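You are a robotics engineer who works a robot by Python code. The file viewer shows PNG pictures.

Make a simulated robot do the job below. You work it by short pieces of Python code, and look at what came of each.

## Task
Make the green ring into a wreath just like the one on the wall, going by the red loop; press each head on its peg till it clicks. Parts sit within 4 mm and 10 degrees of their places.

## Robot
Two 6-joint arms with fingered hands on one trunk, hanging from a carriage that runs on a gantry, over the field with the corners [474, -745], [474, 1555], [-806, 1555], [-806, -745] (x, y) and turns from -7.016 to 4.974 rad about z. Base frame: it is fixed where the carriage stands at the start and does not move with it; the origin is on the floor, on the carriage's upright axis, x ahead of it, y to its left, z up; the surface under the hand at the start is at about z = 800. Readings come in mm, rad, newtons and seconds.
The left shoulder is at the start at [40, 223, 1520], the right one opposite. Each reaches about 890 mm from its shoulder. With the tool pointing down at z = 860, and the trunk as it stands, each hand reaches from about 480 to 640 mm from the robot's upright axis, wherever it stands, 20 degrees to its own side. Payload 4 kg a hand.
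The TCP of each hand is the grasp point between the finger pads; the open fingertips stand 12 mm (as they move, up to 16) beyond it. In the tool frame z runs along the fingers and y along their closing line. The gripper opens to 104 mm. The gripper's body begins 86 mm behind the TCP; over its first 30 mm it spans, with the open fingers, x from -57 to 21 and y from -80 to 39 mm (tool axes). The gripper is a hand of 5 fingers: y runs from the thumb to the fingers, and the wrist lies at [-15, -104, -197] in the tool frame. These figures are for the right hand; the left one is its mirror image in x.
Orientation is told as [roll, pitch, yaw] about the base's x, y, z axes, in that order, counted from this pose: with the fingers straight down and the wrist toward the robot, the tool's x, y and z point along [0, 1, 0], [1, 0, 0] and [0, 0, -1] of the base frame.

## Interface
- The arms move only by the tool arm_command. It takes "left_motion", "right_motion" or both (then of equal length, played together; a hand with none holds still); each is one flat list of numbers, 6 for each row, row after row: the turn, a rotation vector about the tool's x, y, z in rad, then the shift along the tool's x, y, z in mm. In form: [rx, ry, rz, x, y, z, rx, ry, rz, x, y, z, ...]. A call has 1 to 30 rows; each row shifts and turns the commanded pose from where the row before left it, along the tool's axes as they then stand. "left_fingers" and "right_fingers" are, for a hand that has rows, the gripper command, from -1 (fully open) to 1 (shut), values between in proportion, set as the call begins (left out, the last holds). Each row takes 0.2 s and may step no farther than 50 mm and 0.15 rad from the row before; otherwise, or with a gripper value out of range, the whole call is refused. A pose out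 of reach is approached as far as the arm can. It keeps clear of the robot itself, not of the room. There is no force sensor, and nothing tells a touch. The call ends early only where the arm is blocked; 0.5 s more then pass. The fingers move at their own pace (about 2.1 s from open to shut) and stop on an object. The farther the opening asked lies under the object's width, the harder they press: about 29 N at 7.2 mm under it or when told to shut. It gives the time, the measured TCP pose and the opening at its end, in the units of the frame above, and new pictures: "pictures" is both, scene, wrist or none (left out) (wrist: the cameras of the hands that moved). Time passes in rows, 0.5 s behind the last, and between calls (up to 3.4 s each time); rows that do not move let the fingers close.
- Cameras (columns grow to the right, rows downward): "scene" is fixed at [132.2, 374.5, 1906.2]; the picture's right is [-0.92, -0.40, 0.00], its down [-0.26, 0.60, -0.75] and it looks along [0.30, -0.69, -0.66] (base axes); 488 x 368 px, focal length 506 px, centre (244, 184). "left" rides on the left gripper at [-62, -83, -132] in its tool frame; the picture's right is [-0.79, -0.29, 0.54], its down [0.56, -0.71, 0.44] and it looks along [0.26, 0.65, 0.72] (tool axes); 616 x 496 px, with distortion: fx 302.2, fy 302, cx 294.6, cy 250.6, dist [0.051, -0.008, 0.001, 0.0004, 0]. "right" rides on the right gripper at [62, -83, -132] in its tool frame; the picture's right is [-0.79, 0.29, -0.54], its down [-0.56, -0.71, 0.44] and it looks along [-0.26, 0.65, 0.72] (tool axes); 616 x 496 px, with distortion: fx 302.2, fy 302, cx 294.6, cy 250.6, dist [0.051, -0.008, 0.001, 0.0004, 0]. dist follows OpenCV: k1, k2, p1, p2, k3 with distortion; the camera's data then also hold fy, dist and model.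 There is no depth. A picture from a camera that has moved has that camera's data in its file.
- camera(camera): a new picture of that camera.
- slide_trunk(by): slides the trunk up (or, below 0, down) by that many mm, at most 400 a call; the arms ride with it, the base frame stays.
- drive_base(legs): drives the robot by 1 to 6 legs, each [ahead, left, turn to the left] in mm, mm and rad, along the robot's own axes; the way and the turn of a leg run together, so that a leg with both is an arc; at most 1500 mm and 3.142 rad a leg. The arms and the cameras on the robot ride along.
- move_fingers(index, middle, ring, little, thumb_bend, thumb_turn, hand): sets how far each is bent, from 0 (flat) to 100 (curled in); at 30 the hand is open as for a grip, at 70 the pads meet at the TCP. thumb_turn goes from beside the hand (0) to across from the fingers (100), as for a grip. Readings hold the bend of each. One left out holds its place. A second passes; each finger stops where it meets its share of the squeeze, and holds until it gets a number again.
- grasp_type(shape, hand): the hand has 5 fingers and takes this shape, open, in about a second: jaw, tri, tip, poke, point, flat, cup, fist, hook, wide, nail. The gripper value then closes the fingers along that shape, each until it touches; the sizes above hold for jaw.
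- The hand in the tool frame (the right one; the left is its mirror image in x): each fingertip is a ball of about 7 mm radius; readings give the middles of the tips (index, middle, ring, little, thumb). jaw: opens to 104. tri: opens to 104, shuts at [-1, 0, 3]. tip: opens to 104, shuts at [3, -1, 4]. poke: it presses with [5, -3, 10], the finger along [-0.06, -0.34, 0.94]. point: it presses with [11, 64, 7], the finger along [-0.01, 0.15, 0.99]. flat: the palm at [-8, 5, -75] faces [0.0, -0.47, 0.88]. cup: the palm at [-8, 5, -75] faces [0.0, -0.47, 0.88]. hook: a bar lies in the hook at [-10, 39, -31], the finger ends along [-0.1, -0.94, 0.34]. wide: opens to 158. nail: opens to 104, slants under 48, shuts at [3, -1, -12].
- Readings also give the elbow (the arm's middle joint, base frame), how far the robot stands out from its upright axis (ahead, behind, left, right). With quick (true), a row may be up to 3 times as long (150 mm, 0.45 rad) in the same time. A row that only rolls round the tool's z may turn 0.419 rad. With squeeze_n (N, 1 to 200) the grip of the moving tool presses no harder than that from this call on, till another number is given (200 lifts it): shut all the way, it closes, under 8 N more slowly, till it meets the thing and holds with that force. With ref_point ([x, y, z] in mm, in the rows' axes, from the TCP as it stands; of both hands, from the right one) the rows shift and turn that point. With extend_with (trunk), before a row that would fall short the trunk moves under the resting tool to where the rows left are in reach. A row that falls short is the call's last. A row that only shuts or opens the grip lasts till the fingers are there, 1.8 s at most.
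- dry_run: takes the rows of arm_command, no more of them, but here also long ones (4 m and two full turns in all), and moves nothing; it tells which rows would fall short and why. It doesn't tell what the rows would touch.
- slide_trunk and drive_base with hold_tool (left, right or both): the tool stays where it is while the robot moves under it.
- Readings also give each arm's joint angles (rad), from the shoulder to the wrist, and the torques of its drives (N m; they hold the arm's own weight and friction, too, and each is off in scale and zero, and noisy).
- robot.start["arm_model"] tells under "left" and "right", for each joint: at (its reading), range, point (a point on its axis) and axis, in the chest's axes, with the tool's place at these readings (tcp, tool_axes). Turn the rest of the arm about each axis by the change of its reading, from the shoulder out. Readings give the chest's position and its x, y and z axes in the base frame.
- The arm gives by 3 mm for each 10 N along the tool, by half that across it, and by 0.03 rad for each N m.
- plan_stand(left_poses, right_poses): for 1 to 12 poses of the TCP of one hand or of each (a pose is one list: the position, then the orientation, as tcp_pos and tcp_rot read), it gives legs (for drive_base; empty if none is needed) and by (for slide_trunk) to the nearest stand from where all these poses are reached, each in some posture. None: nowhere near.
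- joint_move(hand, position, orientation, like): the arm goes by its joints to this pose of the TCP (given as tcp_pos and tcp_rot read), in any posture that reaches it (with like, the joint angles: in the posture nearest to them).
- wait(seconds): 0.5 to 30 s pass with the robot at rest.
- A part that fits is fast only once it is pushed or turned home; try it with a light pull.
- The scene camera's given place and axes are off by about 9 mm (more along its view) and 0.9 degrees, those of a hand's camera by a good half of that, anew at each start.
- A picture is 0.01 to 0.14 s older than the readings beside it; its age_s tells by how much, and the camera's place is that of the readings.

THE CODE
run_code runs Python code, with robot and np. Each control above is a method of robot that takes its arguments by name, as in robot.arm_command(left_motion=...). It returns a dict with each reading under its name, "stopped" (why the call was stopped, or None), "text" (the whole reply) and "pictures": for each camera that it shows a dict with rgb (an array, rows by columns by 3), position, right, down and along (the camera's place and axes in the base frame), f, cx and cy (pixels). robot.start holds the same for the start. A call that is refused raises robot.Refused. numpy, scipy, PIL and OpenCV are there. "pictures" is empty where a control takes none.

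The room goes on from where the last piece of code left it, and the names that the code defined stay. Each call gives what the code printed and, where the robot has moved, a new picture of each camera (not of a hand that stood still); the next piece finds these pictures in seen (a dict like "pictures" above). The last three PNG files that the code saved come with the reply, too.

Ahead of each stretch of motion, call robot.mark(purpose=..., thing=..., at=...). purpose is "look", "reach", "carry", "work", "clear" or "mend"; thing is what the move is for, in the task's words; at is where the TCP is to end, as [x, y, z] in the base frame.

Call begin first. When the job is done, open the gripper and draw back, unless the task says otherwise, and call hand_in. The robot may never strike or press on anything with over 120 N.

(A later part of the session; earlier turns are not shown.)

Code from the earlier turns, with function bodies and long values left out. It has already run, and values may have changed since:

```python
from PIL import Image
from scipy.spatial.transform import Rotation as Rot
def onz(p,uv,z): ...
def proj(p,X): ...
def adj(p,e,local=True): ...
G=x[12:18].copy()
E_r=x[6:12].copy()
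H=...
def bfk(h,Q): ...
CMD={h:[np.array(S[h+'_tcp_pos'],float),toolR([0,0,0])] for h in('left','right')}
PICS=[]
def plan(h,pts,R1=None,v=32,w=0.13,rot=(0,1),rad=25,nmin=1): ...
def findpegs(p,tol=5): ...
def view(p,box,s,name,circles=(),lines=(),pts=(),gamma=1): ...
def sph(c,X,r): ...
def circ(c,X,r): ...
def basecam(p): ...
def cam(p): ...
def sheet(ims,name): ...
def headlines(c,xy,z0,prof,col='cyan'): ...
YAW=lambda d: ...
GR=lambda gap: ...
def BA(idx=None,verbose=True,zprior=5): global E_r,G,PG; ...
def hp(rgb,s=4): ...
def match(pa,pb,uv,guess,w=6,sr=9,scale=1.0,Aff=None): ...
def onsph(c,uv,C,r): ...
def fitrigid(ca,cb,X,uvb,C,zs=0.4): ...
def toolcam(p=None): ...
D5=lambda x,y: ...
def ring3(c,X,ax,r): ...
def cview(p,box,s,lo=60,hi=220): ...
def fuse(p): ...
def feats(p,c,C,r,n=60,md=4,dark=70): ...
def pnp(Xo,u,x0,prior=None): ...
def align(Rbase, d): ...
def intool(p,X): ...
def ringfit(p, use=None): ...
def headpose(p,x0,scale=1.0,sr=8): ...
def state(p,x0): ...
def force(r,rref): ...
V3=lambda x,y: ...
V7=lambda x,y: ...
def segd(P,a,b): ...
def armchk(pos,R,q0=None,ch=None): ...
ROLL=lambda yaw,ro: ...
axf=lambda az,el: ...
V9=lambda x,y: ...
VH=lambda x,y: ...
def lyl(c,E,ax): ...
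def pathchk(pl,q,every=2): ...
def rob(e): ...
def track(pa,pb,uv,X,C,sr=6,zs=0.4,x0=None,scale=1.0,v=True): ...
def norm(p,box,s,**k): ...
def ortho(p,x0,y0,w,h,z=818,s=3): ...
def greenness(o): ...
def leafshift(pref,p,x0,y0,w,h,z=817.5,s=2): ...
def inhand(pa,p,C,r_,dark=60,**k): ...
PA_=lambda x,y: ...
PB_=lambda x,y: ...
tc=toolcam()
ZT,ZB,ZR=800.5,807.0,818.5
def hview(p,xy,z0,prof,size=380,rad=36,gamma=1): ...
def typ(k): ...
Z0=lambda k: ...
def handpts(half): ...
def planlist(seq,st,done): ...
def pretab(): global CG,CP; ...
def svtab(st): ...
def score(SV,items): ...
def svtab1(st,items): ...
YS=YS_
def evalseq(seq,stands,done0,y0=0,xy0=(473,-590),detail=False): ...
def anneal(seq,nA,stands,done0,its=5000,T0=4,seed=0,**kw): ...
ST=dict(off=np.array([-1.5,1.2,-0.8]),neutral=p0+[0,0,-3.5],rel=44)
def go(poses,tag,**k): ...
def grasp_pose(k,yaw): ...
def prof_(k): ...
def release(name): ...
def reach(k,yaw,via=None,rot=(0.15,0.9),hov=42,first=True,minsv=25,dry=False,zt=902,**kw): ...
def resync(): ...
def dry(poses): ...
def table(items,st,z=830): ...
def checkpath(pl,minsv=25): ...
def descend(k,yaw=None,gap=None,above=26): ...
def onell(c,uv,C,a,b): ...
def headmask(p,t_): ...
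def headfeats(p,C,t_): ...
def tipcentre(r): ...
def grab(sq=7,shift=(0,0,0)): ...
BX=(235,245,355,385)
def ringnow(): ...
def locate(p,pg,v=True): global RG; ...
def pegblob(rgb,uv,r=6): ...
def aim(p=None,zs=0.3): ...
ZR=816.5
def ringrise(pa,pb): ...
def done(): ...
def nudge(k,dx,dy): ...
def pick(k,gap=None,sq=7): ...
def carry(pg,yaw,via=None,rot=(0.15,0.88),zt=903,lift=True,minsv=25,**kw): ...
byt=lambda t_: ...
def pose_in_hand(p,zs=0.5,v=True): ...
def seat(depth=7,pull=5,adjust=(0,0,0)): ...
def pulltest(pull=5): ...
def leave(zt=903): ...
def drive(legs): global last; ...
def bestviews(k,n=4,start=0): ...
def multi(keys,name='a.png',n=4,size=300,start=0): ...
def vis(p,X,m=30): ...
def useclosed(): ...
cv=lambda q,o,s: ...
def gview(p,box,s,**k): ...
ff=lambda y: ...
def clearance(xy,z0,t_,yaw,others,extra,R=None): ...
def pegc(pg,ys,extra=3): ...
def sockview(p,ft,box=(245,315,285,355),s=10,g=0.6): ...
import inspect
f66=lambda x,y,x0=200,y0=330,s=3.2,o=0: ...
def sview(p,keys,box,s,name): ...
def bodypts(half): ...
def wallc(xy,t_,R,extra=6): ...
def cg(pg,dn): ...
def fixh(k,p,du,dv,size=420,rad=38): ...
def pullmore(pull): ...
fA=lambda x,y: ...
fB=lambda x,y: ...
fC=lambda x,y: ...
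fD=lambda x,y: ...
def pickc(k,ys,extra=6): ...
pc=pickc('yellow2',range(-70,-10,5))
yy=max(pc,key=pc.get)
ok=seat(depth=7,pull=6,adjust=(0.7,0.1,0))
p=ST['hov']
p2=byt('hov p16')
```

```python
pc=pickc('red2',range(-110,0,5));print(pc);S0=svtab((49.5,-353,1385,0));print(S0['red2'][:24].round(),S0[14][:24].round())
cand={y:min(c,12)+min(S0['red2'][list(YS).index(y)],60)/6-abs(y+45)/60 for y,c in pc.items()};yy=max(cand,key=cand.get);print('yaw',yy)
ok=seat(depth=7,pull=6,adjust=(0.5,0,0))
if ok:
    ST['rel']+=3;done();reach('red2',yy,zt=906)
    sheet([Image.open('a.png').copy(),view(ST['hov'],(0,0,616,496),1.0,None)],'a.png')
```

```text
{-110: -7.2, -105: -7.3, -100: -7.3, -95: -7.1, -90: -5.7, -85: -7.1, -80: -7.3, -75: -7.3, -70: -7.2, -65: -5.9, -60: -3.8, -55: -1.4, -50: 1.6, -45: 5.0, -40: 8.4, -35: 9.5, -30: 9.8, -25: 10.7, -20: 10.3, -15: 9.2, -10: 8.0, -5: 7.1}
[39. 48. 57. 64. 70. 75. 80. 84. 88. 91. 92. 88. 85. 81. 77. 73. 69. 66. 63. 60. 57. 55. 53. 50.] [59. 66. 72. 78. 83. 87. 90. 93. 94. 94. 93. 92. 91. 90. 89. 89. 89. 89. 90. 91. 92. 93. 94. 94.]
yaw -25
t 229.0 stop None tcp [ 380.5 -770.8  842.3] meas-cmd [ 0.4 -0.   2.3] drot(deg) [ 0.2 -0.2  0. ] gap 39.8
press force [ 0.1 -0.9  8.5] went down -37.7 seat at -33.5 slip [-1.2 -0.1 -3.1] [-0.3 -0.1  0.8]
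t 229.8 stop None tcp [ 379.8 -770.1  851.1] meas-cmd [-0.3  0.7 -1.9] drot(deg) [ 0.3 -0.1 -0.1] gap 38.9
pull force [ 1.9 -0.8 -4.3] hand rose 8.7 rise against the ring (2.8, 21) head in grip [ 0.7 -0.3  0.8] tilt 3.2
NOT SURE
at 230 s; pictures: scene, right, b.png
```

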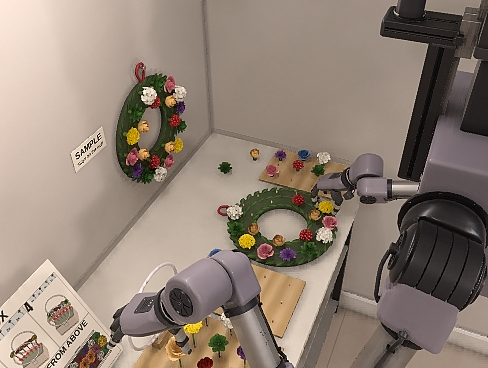

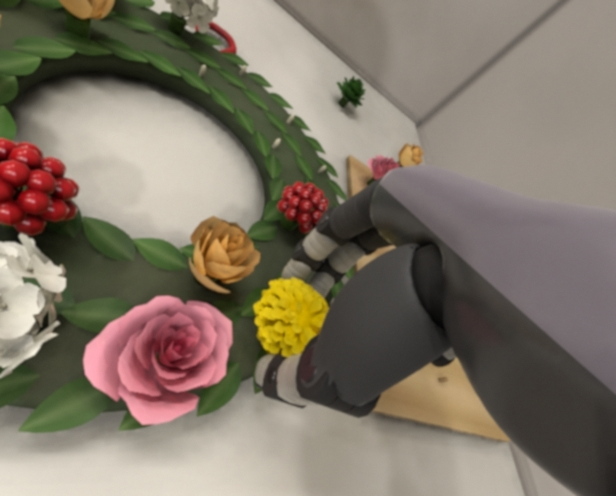

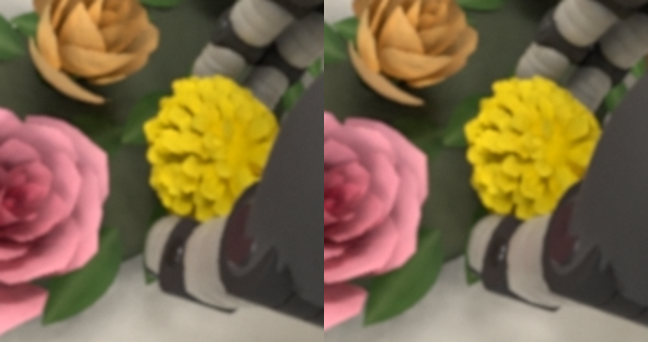

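```python
def pulltest(pull=5):
    R=CMD['right'][1];pp=ST['pp'];robot.mark(purpose='work',thing=typ(ST['k'])+' head, light pull',at=[float(a) for a in ST['neutral']+ST['off']+[0,0,pull]])
    pu=go([(ST['neutral']+[0,0,z],R) for z in(0,pull)],'pull');rr=ringrise(pp,pu);x0=ST['x'].copy();pose_in_hand(pu,3,False);up_=pu['T'][2]-pp['T'][2];Fz=force(pu['r'],ST['hp']['r'])
    print('pull force',Fz,'hand rose %.1f'%up_,'rise against the ring',rr,'head in grip',ST['x'][:3]-x0[:3],'tilt %.1f'%np.degrees(np.arccos(-(pu['R']@ST['d'])[2])))
    sheet([view(q,(175,235,355,425),1.8,None) for q in(pp,pu)],'b.png');ST['rel']=pu['r']['right_finger_gap']+9
    ok_=rr is not None and rr[0]<max(2.5,0.37*up_) and up_>4.5 and up_-rr[0]>3.5;print('HOLDS' if ok_ else 'NOT SURE');return ok_
ST['rel']+=2;done();reach('red2',-25,zt=906)
sheet([Image.open('a.png').copy(),view(ST['hov'],(0,0,616,496),1.0,None)],'a.png')
```

```text
t 230.5 stop None tcp [ 379.1 -770.   845.4] meas-cmd [-1.   0.8 -1.6] drot(deg) [ 0.3 -0.1 -0. ] gap 38.9
path: rows 13 err 0.0 sv 65 dq 0.14 elbow y -818 hoop 582
t 234.6 stop None tcp [ 530.7 -959.1  879.2] meas-cmd [-2.   0.2 -1.2] drot(deg) [-0.2  0.1 -0. ] gap 49.9
at 235 s; pictures: scene, right, a.png
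```

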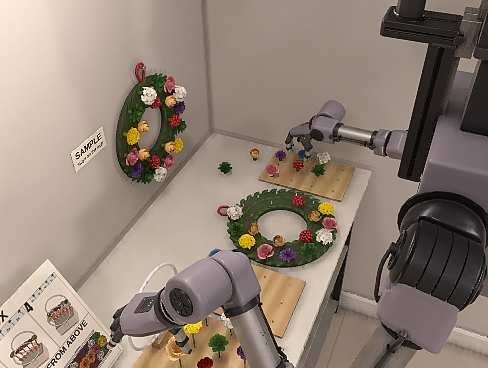

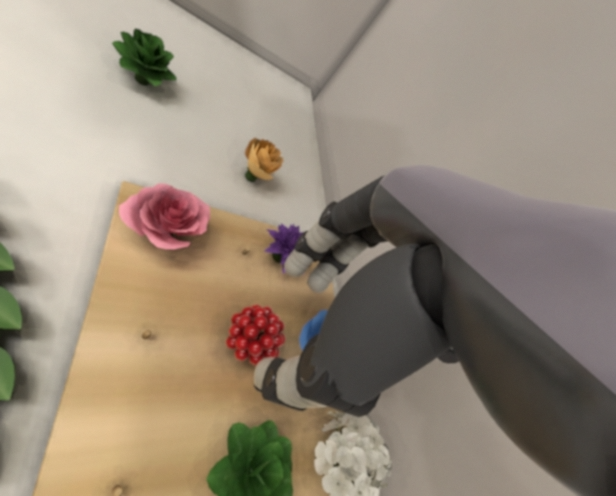

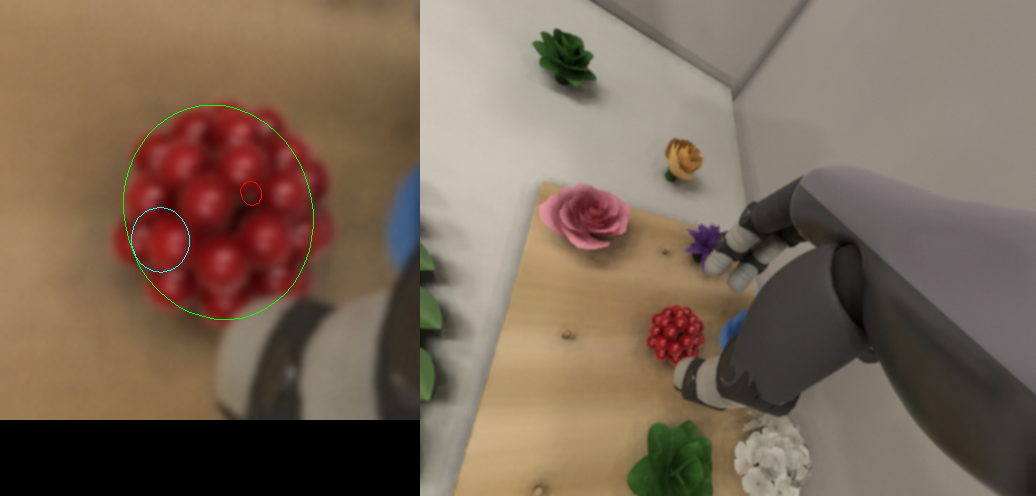

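```python
p=ST['hov'];fixh('red2',p,4,1);print(pegc(14,range(-75,-25,5)))
if pick('red2',50): carry(14,-55,zt=905);f1=ST['foot'].copy();useclosed();print(f1)
```

```text
red2 [ 531.  -959.6] -> [ 530.9 -960.4]
{-75: np.float64(15.0), -70: np.float64(17.7), -65: np.float64(20.3), -60: np.float64(22.5), -55: np.float64(23.3), -50: np.float64(21.0), -45: np.float64(18.5), -40: np.float64(15.9), -35: np.float64(13.4), -30: np.float64(10.8)}
path: rows 4 err 0.0 sv 66 dq 0.06 elbow y -792 hoop 646
t 235.8 stop None tcp [ 533.4 -957.9  838.7] meas-cmd [-0.7  2.2 -0.2] drot(deg) [-0.2  0.1 -0. ] gap 49.9
head in tool [-3.6 -1.6  5.4]
t 237.7 stop None tcp [ 532.9 -957.9  838.2] meas-cmd [-1.2  2.2 -0.7] drot(deg) [-0.2  0.  -0.1] gap 31.6
track n 37 of 38 cost 7 shift [-0.5  2.6 -0.3] rot [3.7 0.5 0.6] sd [0.8 0.9 0.5]
centre [-4.1  1.   5.1] foot [-3.8 -0.7 31. ] tips: centre, r, z [-2.5 -1.7 18.1  4. ] gap 31.6
GRIP OK
path: rows 14 err 0.0 sv 67 dq 0.14 elbow y -799 hoop 327
t 241.0 stop None tcp [ 588.  -674.3  878. ] meas-cmd [ 0.1 -0.6 -1.8] drot(deg) [-0.1  0.1 -0.2] gap 31.2
track n 32 of 38 cost 7 shift [-0.9  3.  -0.3] rot [ 2.5 -0.3  0.7] sd [0.9 1.1 0.5]
centre [-4.6  1.3  5. ] foot [-4.6  0.2 31. ] tips: centre, r, z [-2.7 -0.8 17.4  3.8] gap 31.2
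pegs seen [1, 14] shift at peg [-1.4 -1.1  0. ] turn -0.32 cost 0.6
to go [ -2.    1.9 -23. ]
tilt 1.5
foot [-3.9 -0.6 31.1] to go [ -2.1   0.7 -22.8]
[-4.6  0.2 31. ]
at 241 s; pictures: scene, right, b.png, a.png
```

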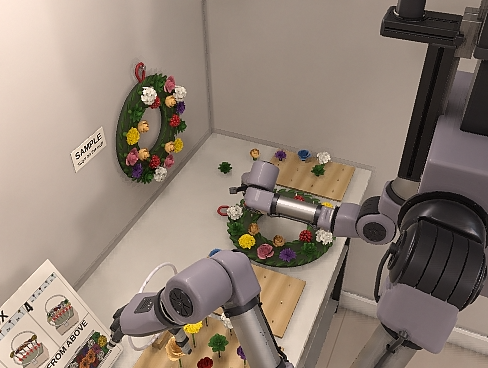

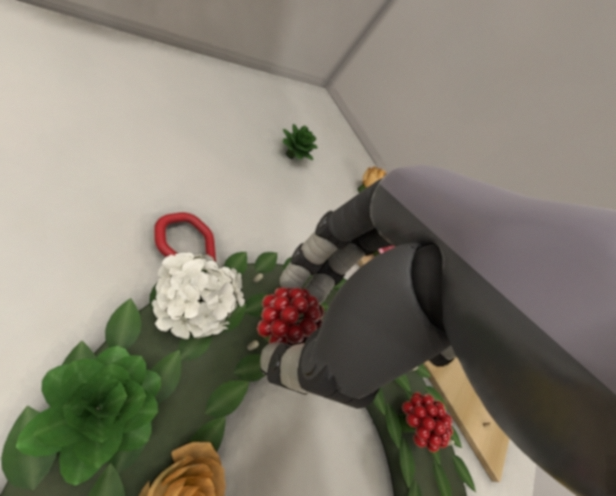

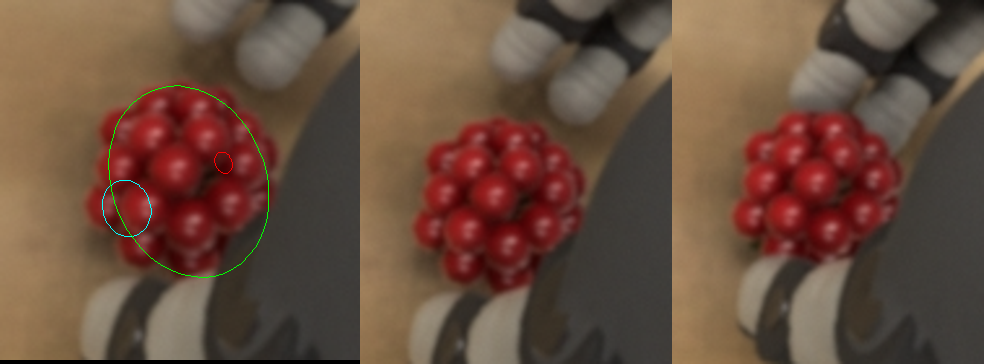

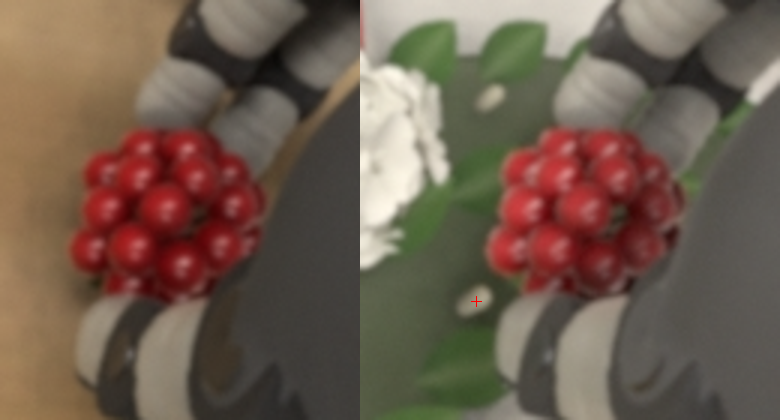

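```python
ok=seat(depth=7,pull=6,adjust=(-0.2,0.1,0))
if ok:
    ST['rel']+=4;done();leave(905)
    robot.mark(purpose='reach',thing='green head',at=[761.,-858.,828.]);drive([[78,-48,0]])
    reach('greenL',-25,first=False,zt=900)
    sheet([Image.open('a.png').copy(),view(ST['hov'],(0,0,616,496),1.0,None)],'a.png')
```

```text
t 242.9 stop None tcp [ 586.2 -673.4  839.4] meas-cmd [ 0.3 -0.6 -1.6] drot(deg) [-0.1  0.1 -0.2] gap 27.0
press force [ 1.2 -0.7  1.6] went down -38.1 seat at -31.8 slip [-0.1  2.6 -2.6] [-7.8 -3.4 -2.7]
CHECK
at 243 s; pictures: scene, right, a.png
```

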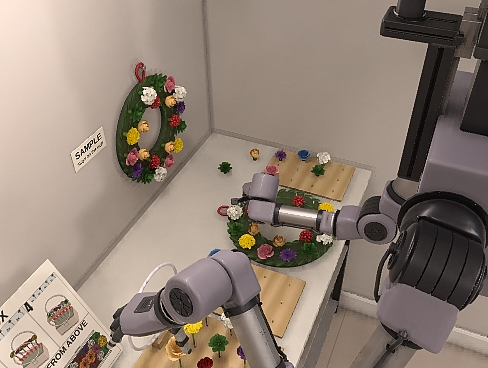

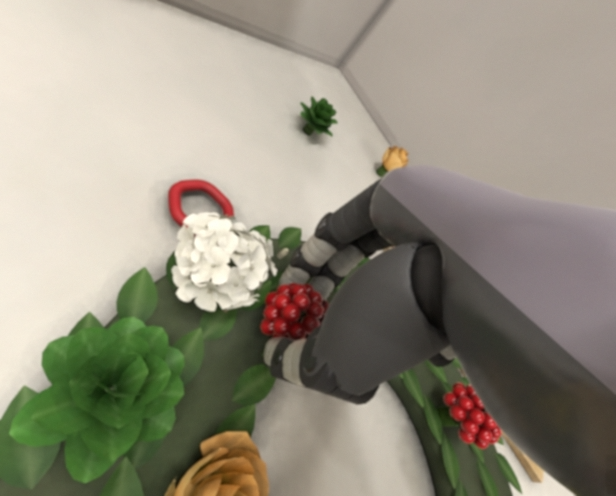

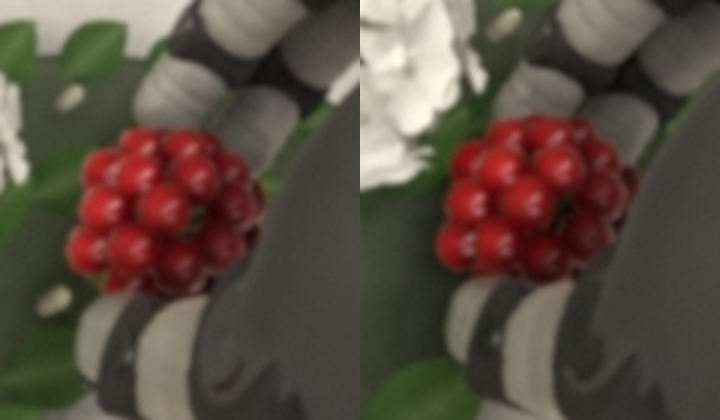

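```python
pp=ST['pp'];print(pp['r']['right_fingertips'],tipcentre(pp['r']),ST['x'],np.degrees(ST['x'][3:]),ST['foot'])
X=ST['hp']['T']+ST['hp']['R']@ST['pk'];print('peg',X,'in tool now',intool(pp,np.r_[X[:2],ZR]))
sheet([hview(pp,X[:2],ZR,prof_('red'),480,36),hview(ST['at'],H['red2'],ZB,prof_('red'),480,36),hview(ST['closed'],H['red2'],ZB,prof_('red'),480,36)],'a.png')
s=robot.camera(camera='scene');view(s['pictures']['scene'],(210,160,330,260),8,'b.png')
```

```text
[[6.9, 18.4, 4.0], [-9.9, 20.2, 2.9], [-26.6, -5.0, -65.6], [-42.5, -6.8, -70.2], [-0.3, -21.8, 2.7]] [-3.6 -0.5 14.6  3.2] [-0.7  5.2 -2.8 -0.1 -0.  -0. ] [-4.1 -2.8 -2.1] [-5.5  5.5 28.5]
peg [ 583.2 -677.2  824. ] in tool now [-3.2  0.2 23.4]
at 243 s; pictures: a.png, b.png
```

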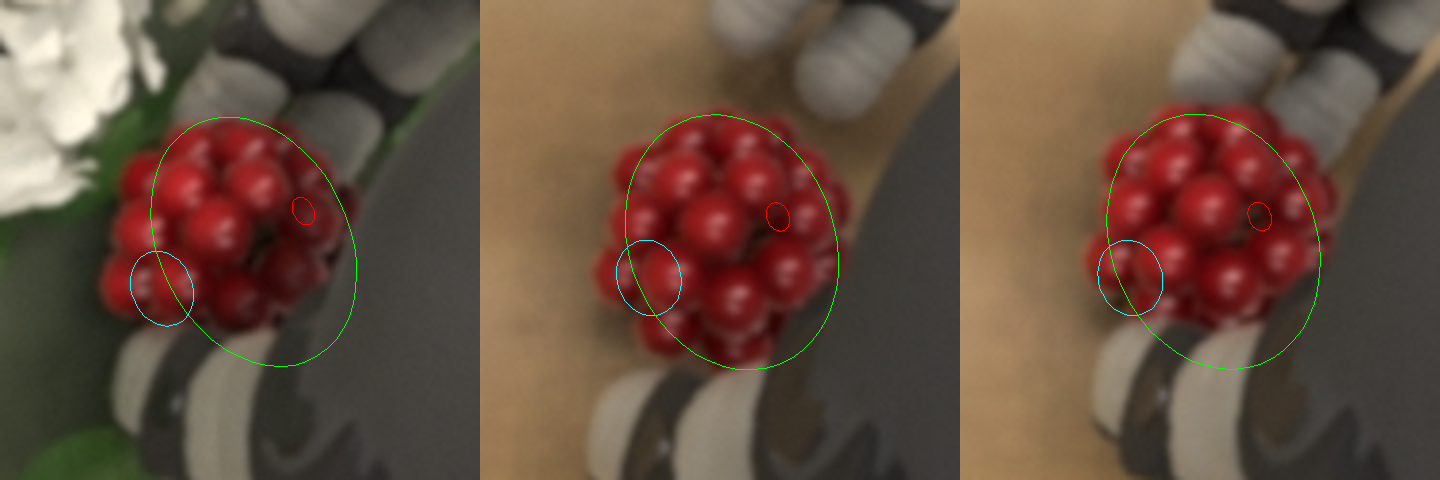

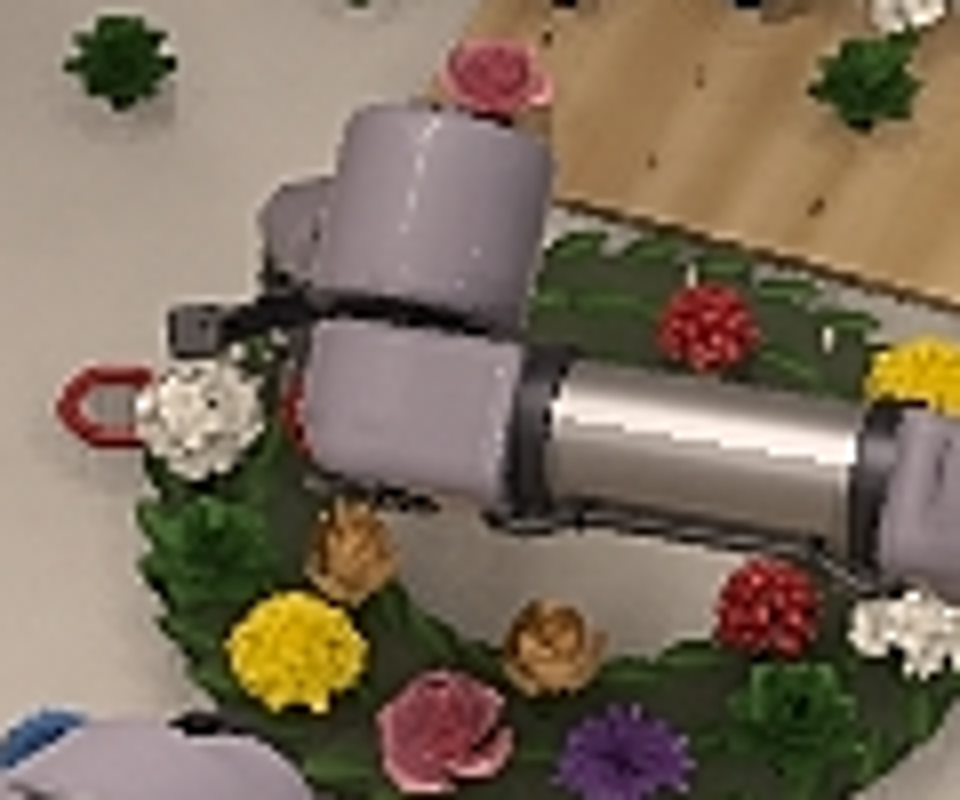

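```python
ST['neutral']=CMD['right'][0]+[0,0,2.0]
ok=pulltest(7)
sheet([view(q,(150,180,370,420),3,None) for q in(ST['pp'],PICS[-1])],'b.png')
```

```text
t 243.9 stop None tcp [ 585.7 -673.3  847.9] meas-cmd [-0.2 -0.5 -2.1] drot(deg) [ 0.1  0.2 -0.1] gap 27.0
pull force [ 0.7  0.1 -0.1] hand rose 8.1 rise against the ring (14.8, 45) head in grip [ 0.3 -3.5 -1.2] tilt 4.9
NOT SURE
at 244 s; pictures: scene, right, b.png
```

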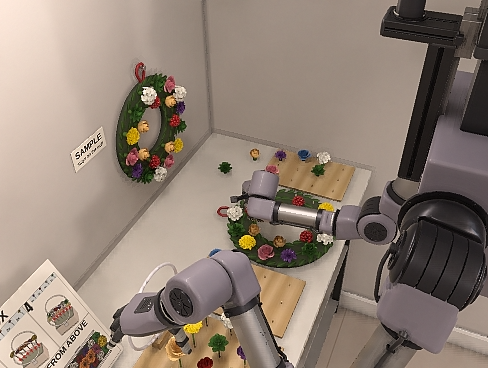

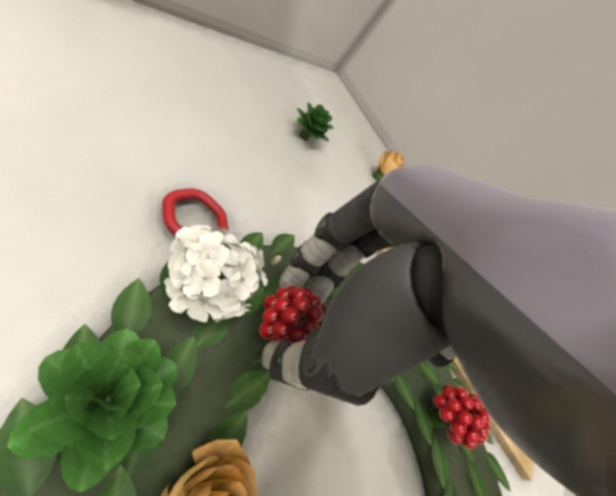

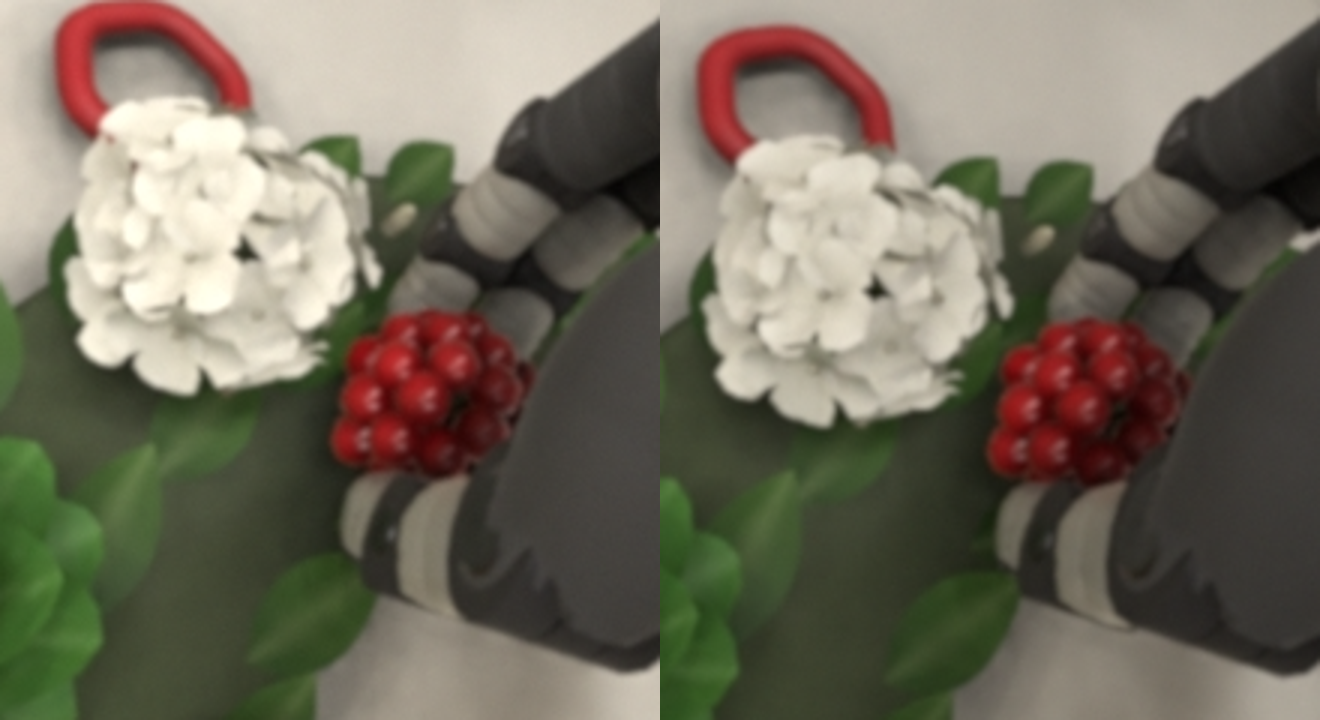

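```python
pu=PICS[-1];pp=ST['pp'];hp=ST['hp']
for q in(hp,pp,pu):
    c=adj(q,E_r);u=proj(c,ringnow()[1])[0];b=pegblob(q['rgb'],u,10);print(q['tag'],q['T'],q['r']['right_tcp_rot'],u,b,onz(c,b,G[2]) if b is not None else None,onz(c,{'hov p14':(299,158),'press':(309,131),'pull':(306,137)}[q['tag']],ZT))
print(pu['r']['right_fingertips'],tipcentre(pu['r']))
sheet([view(q,BX,4,None,gamma=0.6) for q in(hp,pp,pu)],'a.png')
```

```text
hov p14 [ 588.1 -674.3  877.8] [-0.014, -0.065, -0.963] [257.3 276.5] [258.5 276.9] [[ 625.4 -708.2  824. ]] [[ 757.9 -878.3  800.5]]
press [ 585.2 -673.8  839.8] [-0.014, -0.065, -0.963] [283.1 250.2] [283.2 252.1] [[ 624.8 -706.5  824. ]] [[ 763.2 -868.   800.5]]
pull [ 585.2 -672.5  847.8] [-0.014, -0.061, -0.962] [278.3 255. ] [276.6 258.8] [[ 623.8 -704.   824. ]] [[ 760.9 -866.   800.5]]
[[6.9, 18.4, 4.0], [-9.9, 20.2, 2.9], [-26.6, -5.0, -65.6], [-42.5, -6.8, -70.2], [-1.7, -23.7, 3.3]] [-3.7 -1.4 15.4  3.4]
at 244 s; pictures: a.png
```

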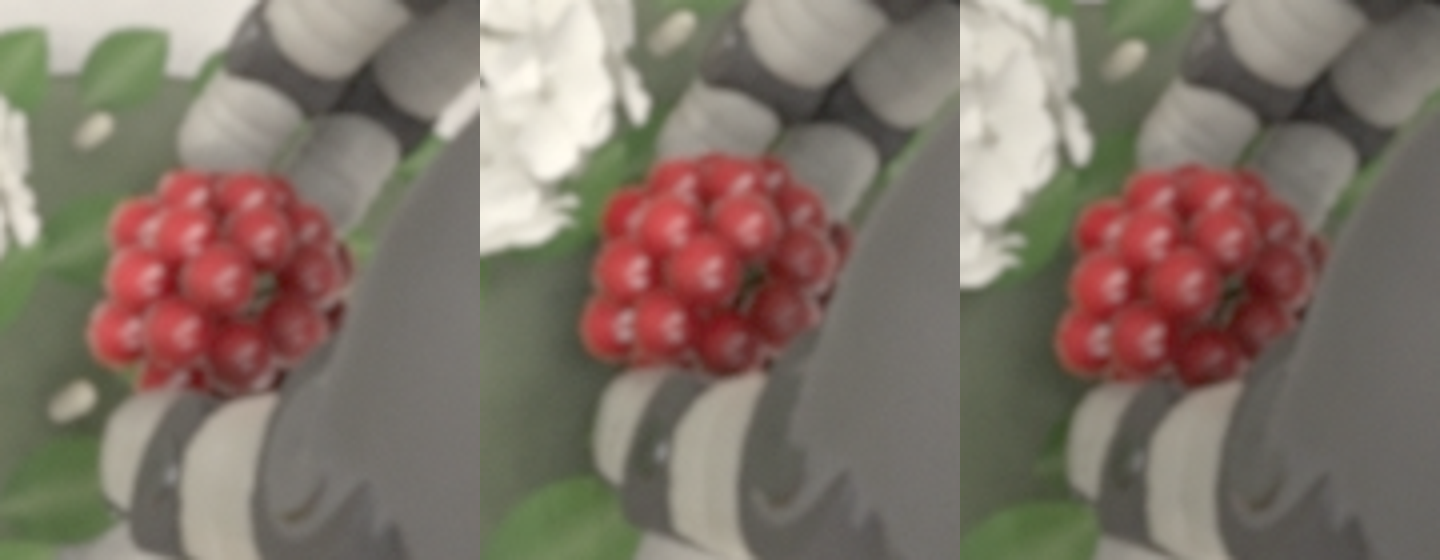

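```python
p0,R=CMD['right'];robot.mark(purpose='mend',thing='red head, lift it clear of its peg',at=[float(a) for a in p0+[0,0,22]])
pl=plan('right',[p0+[0,0,22]],v=9);checkpath(pl);p=go(pl,'hov p14b');ST['hp0']=ST['hp'];ST['hp']=p
X=locate(p,14);ST['pk']=intool(p,X);print(ST['pk'],p['pegs_'],tipcentre(p['r']));pose_in_hand(p,3)
sheet([view(q,BX,4,None,gamma=0.6,pts=[(proj(tc,ST['pk'])[0],'red')] if q is p else []) for q in(ST['hp0'],pu,p)],'a.png')
```

```text
path: rows 4 err 0.0 sv 91 dq 0.03 elbow y -545 hoop 320
t 245.1 stop None tcp [ 586.5 -671.   871.2] meas-cmd [ 0.6  1.8 -0.8] drot(deg) [ 0.1  0.2 -0.1] gap 27.0
pegs seen [1, 14] shift at peg [-1.4  3.7 -0. ] turn 0.02 cost 1.5
[-3.5 -3.6 47.2] {1: array([261.3, 272.1]), 14: array([256.2, 341.6])} [-3.7 -1.4 15.4  3.4]
Traceback (most recent call last):
  File "code144", line 3, in <module>
    X=locate(p,14);ST['pk']=intool(p,X);print(ST['pk'],p['pegs_'],tipcentre(p['r']));pose_in_hand(p,3)
                                                                                     ~~~~~~~~~~~~^^^^^
  File "code80", line 4, in pose_in_hand
    x=track(ST['at'],p,ST['u'],ST['X'],ST['C'],zs=zs,x0=x0,sr=11,v=False);x[2]=z0
  File "code48", line 6, in track
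    m=match(pa,pb,uv,proj(tc,mv(x0)),w=6,sr=sr,scale=scale);k=m[:,2]>0.75
  File "code25", line 5, in match
    a=hp(pa['rgb']);b=hp(pb['rgb']);out=[]
TypeError: 'dict' object is not callable
at 245 s; pictures: scene, right
```

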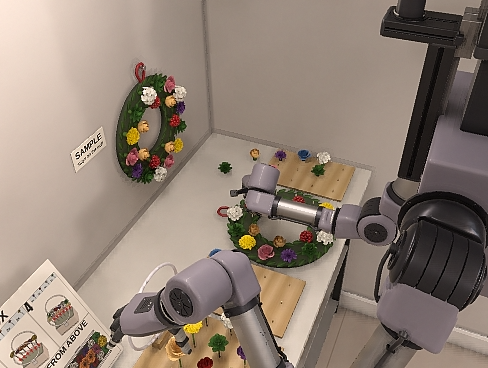

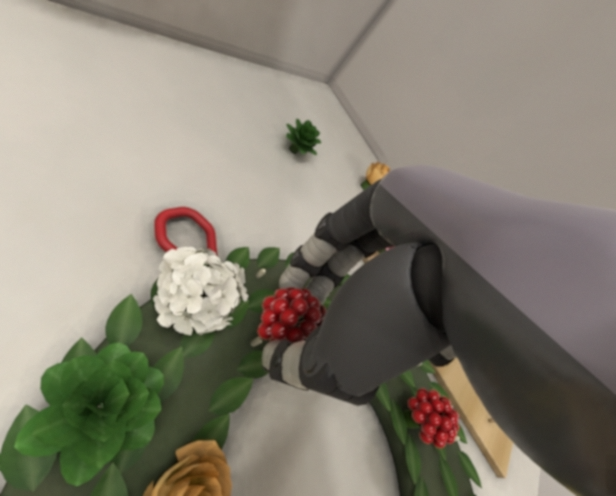

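```python
import linecache,re
src=None
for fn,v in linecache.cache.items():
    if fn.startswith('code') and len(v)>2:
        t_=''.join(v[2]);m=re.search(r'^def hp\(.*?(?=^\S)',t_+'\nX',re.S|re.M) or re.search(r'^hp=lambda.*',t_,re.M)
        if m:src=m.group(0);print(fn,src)
exec(src)
pose_in_hand(p,3)
sheet([view(q,BX,4,None,gamma=0.6,pts=[(proj(tc,ST['pk'])[0],'red')] if q is p else []) for q in(ST['hp0'],pu,p)],'a.png')
sheet([view(q,(245,275,335,355),7,None,gamma=0.6) for q in(ST['at'],ST['hp0'],p)],'b.png')
```

```text
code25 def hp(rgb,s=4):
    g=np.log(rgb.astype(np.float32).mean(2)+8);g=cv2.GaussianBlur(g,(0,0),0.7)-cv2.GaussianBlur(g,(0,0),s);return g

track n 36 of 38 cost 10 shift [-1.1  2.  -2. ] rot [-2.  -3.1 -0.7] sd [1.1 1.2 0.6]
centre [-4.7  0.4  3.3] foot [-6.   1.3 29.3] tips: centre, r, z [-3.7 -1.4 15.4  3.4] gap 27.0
at 245 s; pictures: a.png, b.png
```

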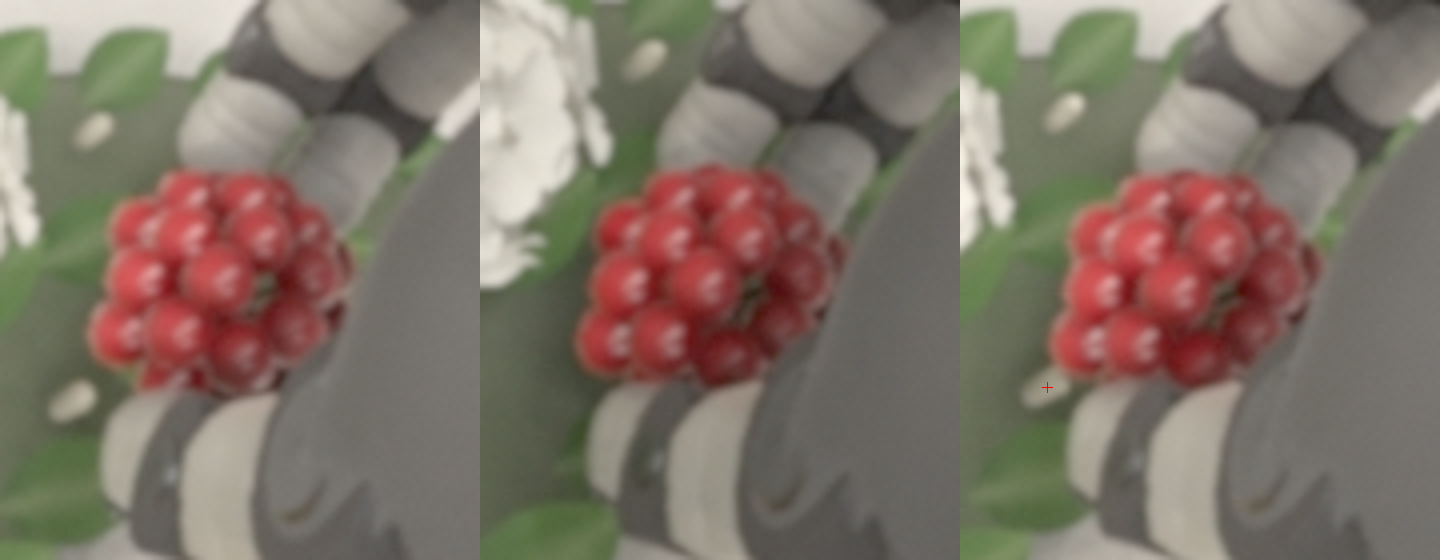

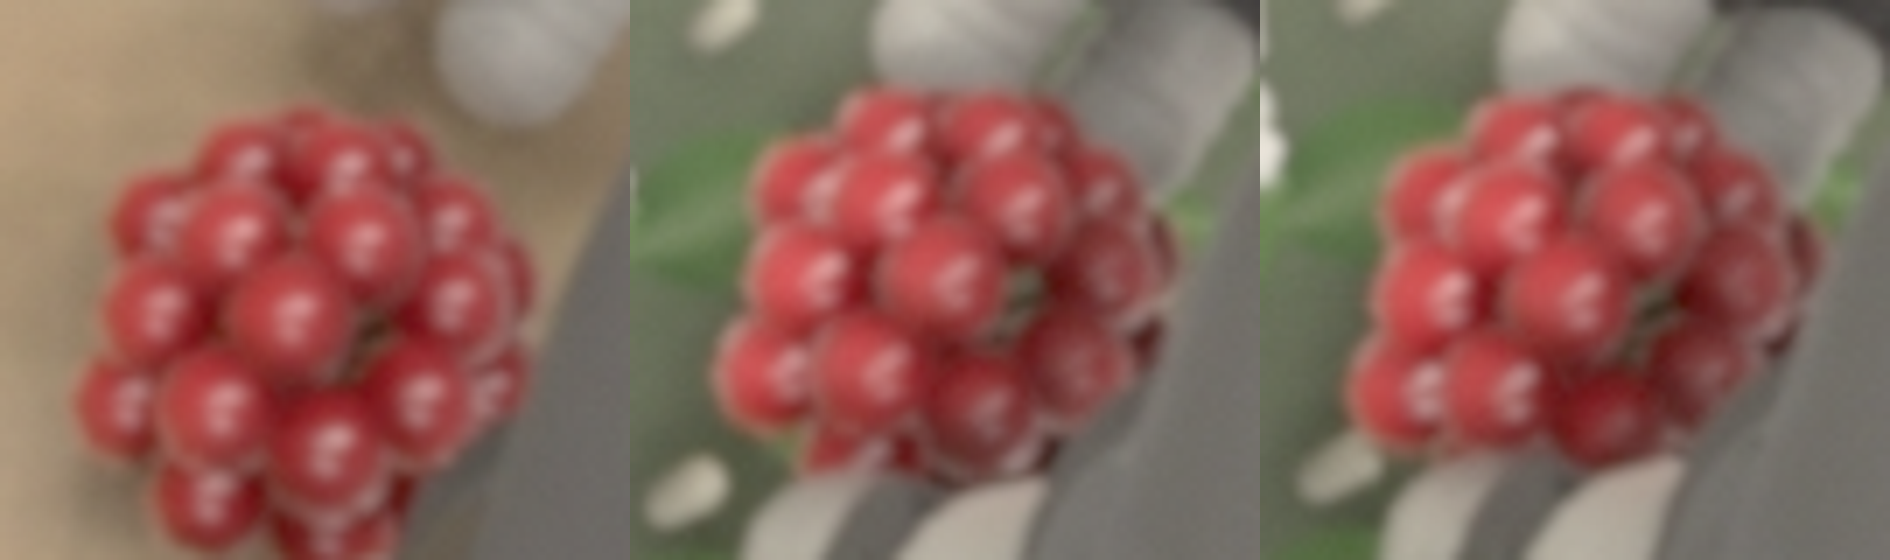

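```python
def sv2(q,fts,box=(252,315,292,355)):return view(q,box,11,None,gamma=0.55,lines=[(ring3(tc,np.array(f_,float),[0,0,1],6.3),c_) for f_,c_ in zip(fts,['yellow','cyan','white'])])
sheet([sv2(ST['at'],[(-3.6,-1.6,31.4)]),sv2(ST['closed'],[(-3.8,-0.7,31),(-2.3,-2.7,31)]),sv2(ST['hp0'],[(-4.1,-0.5,31),(-2.3,-2.7,31)]),sv2(p,[(-5.8,0.3,29)])],'a.png')
sheet([sv2(ST['at'],[]),sv2(ST['closed'],[]),sv2(ST['hp0'],[]),sv2(p,[])],'b.png')
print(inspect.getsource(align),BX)
```

```text
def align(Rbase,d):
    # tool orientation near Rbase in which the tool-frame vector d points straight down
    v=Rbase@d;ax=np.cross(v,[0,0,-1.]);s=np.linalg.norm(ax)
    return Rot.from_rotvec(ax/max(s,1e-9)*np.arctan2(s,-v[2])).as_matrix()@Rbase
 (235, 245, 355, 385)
at 245 s; pictures: a.png, b.png
```

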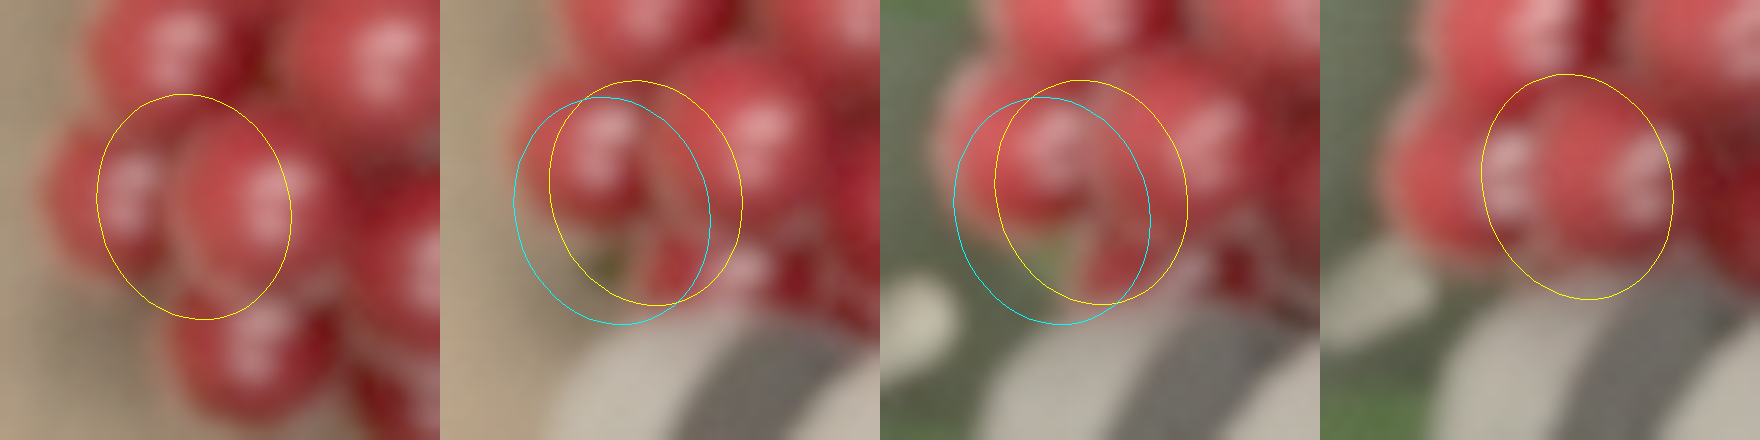

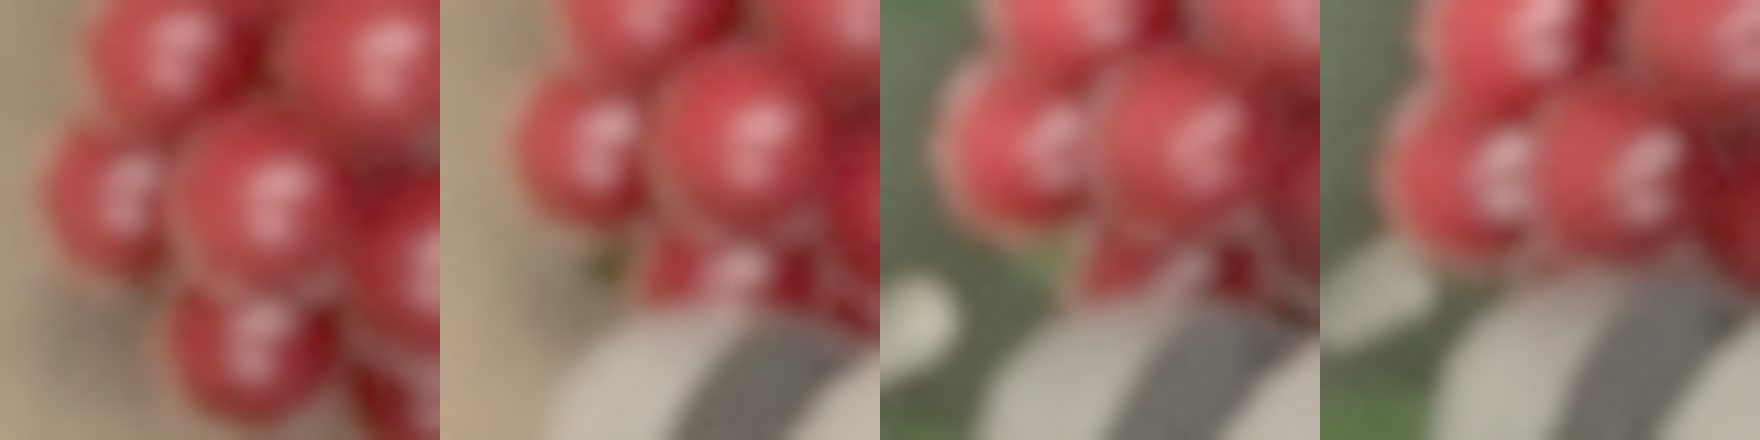

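```python
ST['foot']=np.array([-5.6,0.7,29.0])
def setdown(extra=0.5):
    p=ST['hp'];p0,Ra=CMD['right'];ft=ST['foot'];dl=p['R']@(ST['pk']-ft);dz=dl[2]-(G[2]-ZR)-1.5;nm=typ(ST['k'])
    R=align(Ra,ST['d']);rv=Rot.from_matrix(Ra.T@R).as_rotvec();f0=p0+Ra@ft;print('to go',dl,'turn',np.degrees(rv))
    ST['neutral']=f0+[dl[0],dl[1],dz]-R@ft;robot.mark(purpose='mend',thing=nm+' head, set it on its peg',at=[float(a) for a in ST['neutral']+ST['off']])
    pl=[]
    for a,z in zip([0.5,1,1,1,1,1,1],[-2,-6,-11,dz+11,dz+6,dz+2,dz-extra]):Ri=Ra@Rot.from_rotvec(rv*a).as_matrix();pl.append((f0+[dl[0]*a,dl[1]*a,z]-Ri@ft,Ri))
    t_=dry(pl);assert t_.startswith('every'),t_
    pp=go(pl,'on peg');x0=ST['x'].copy();F=force(pp['r'],p['r']);pose_in_hand(pp,3)
    print('force',F,'went down %.1f seat at %.1f'%(pp['T'][2]-p['T'][2],dz),'slip',ST['x'][:3]-x0[:3],np.degrees(ST['x'][3:]-x0[3:]));return pp
pon=setdown(0.5);X=locate(pon,14);print('peg in tool',intool(pon,np.r_[X[:2],ZR]))
sheet([view(p,BX,3.4,None,gamma=0.7),view(pon,BX,3.4,None,gamma=0.7),hview(pon,X[:2],ZR,prof_('red'),476,36)],'a.png')
```

```text
to go [ -0.3   3.6 -18.5] turn [5.7 3.6 0.2]
t 246.8 stop None tcp [ 589.6 -672.5  849.4] meas-cmd [3.9 0.  4.9] drot(deg) [-0.2 -0.4 -0.1] gap 28.4
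track n 19 of 38 cost 13 shift [-0.1  2.6 -0.5] rot [ -2.7 -15.5   1.1] sd [2.3 2.  1.3]
centre [-3.7  1.   4.8] foot [-10.6   2.2  29.9] tips: centre, r, z [-2.7 -1.8 15.4  3.8] gap 28.4
force [-0.5  2.7 10.4] went down -22.4 seat at -27.4 slip [1.  0.6 1.5] [ -0.7 -12.4   1.9]
pegs seen [1] shift at peg [-0.9 -0.5  0. ] turn -0.05 cost 0.1
peg in tool [-9.1 -0.7 31.9]
at 247 s; pictures: scene, right, a.png
```

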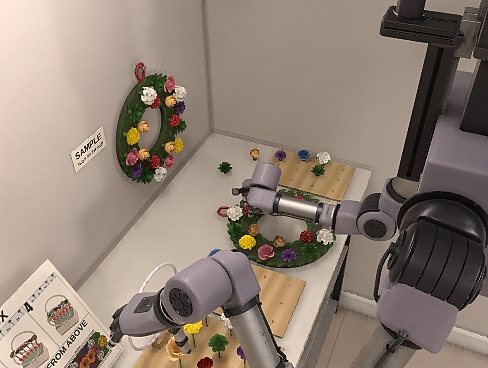

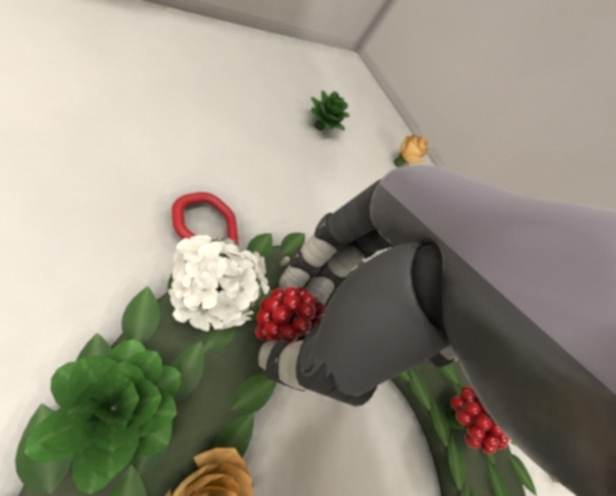

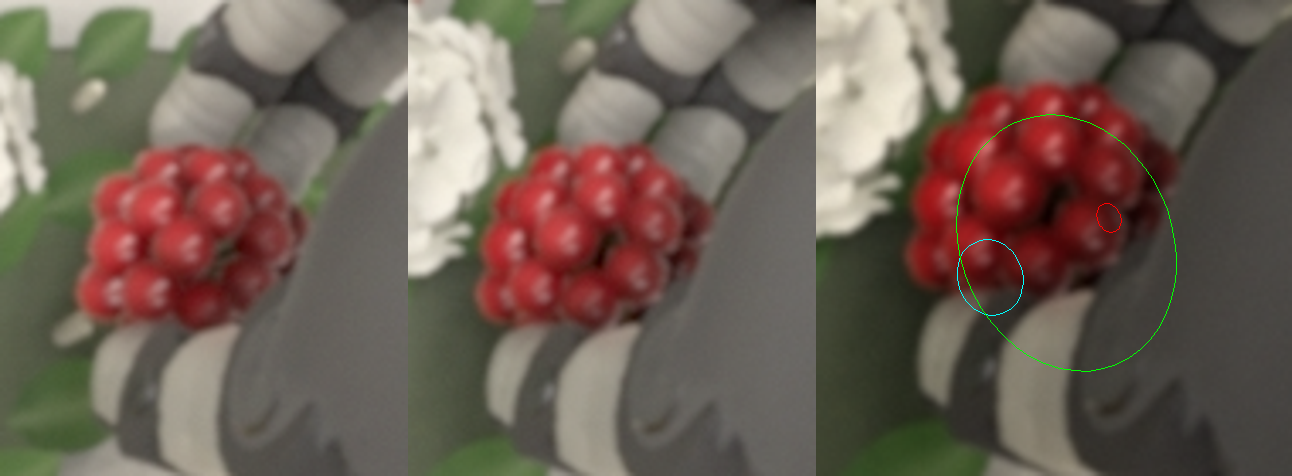

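```python
Pq=X.copy();R=YAW(-55);g=np.r_[Pq[:2],851.0]-R@[-2,-1.2,0];print(g,CMD['right'][0],ST['off'])
robot.mark(purpose='mend',thing='red head, grip it higher on its peg',at=[float(a) for a in g])
p0,Ra=CMD['right'];tg=g-np.array([0.6,0,-0.3])
pl=plan('right',[tg],R,v=4,nmin=3);checkpath(pl)
po=go(pl+[pl[-1]],'open p14',grip=GR(43));X=locate(po,14);print('peg in tool',intool(po,np.r_[X[:2],ZR]),po['r']['right_fingertips']);pose_in_hand(po,4)
sheet([view(po,BX,3.4,None,gamma=0.7),hview(po,X[:2],ZR-1,prof_('red'),476,36),hview(ST['at'],H['red2'],ZB,prof_('red'),476,36)],'a.png')
```

```text
[ 584.1 -674.6  851. ] [ 585.7 -672.5  844.5] [-0.2  0.2 -1.4]
path: rows 3 err 0.0 sv 95 dq 0.03 elbow y -557 hoop 332
t 248.1 stop None tcp [ 584.1 -673.3  849.7] meas-cmd [ 0.6  1.3 -1.6] drot(deg) [-0.1  0.  -0.2] gap 41.6
pegs seen [1] shift at peg [-0.6  1.4 -0. ] turn 0.10 cost 0.1
peg in tool [-1.1 -1.9 33.6] [[7.9, 27.8, 3.7], [-9.4, 27.3, 4.0], [-27.1, -6.0, -59.6], [-42.1, -10.9, -65.4], [-0.1, -31.2, 3.4]]
track n 26 of 38 cost 6 shift [1.  0.7 3. ] rot [0.6 1.  3.9] sd [1.4 1.3 0.8]
centre [-2.6 -0.9  8.4] foot [-2.1 -1.2 34.4] tips: centre, r, z [ 0.1 -1.2 23.   3.7] gap 41.6
at 248 s; pictures: scene, right, a.png
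```

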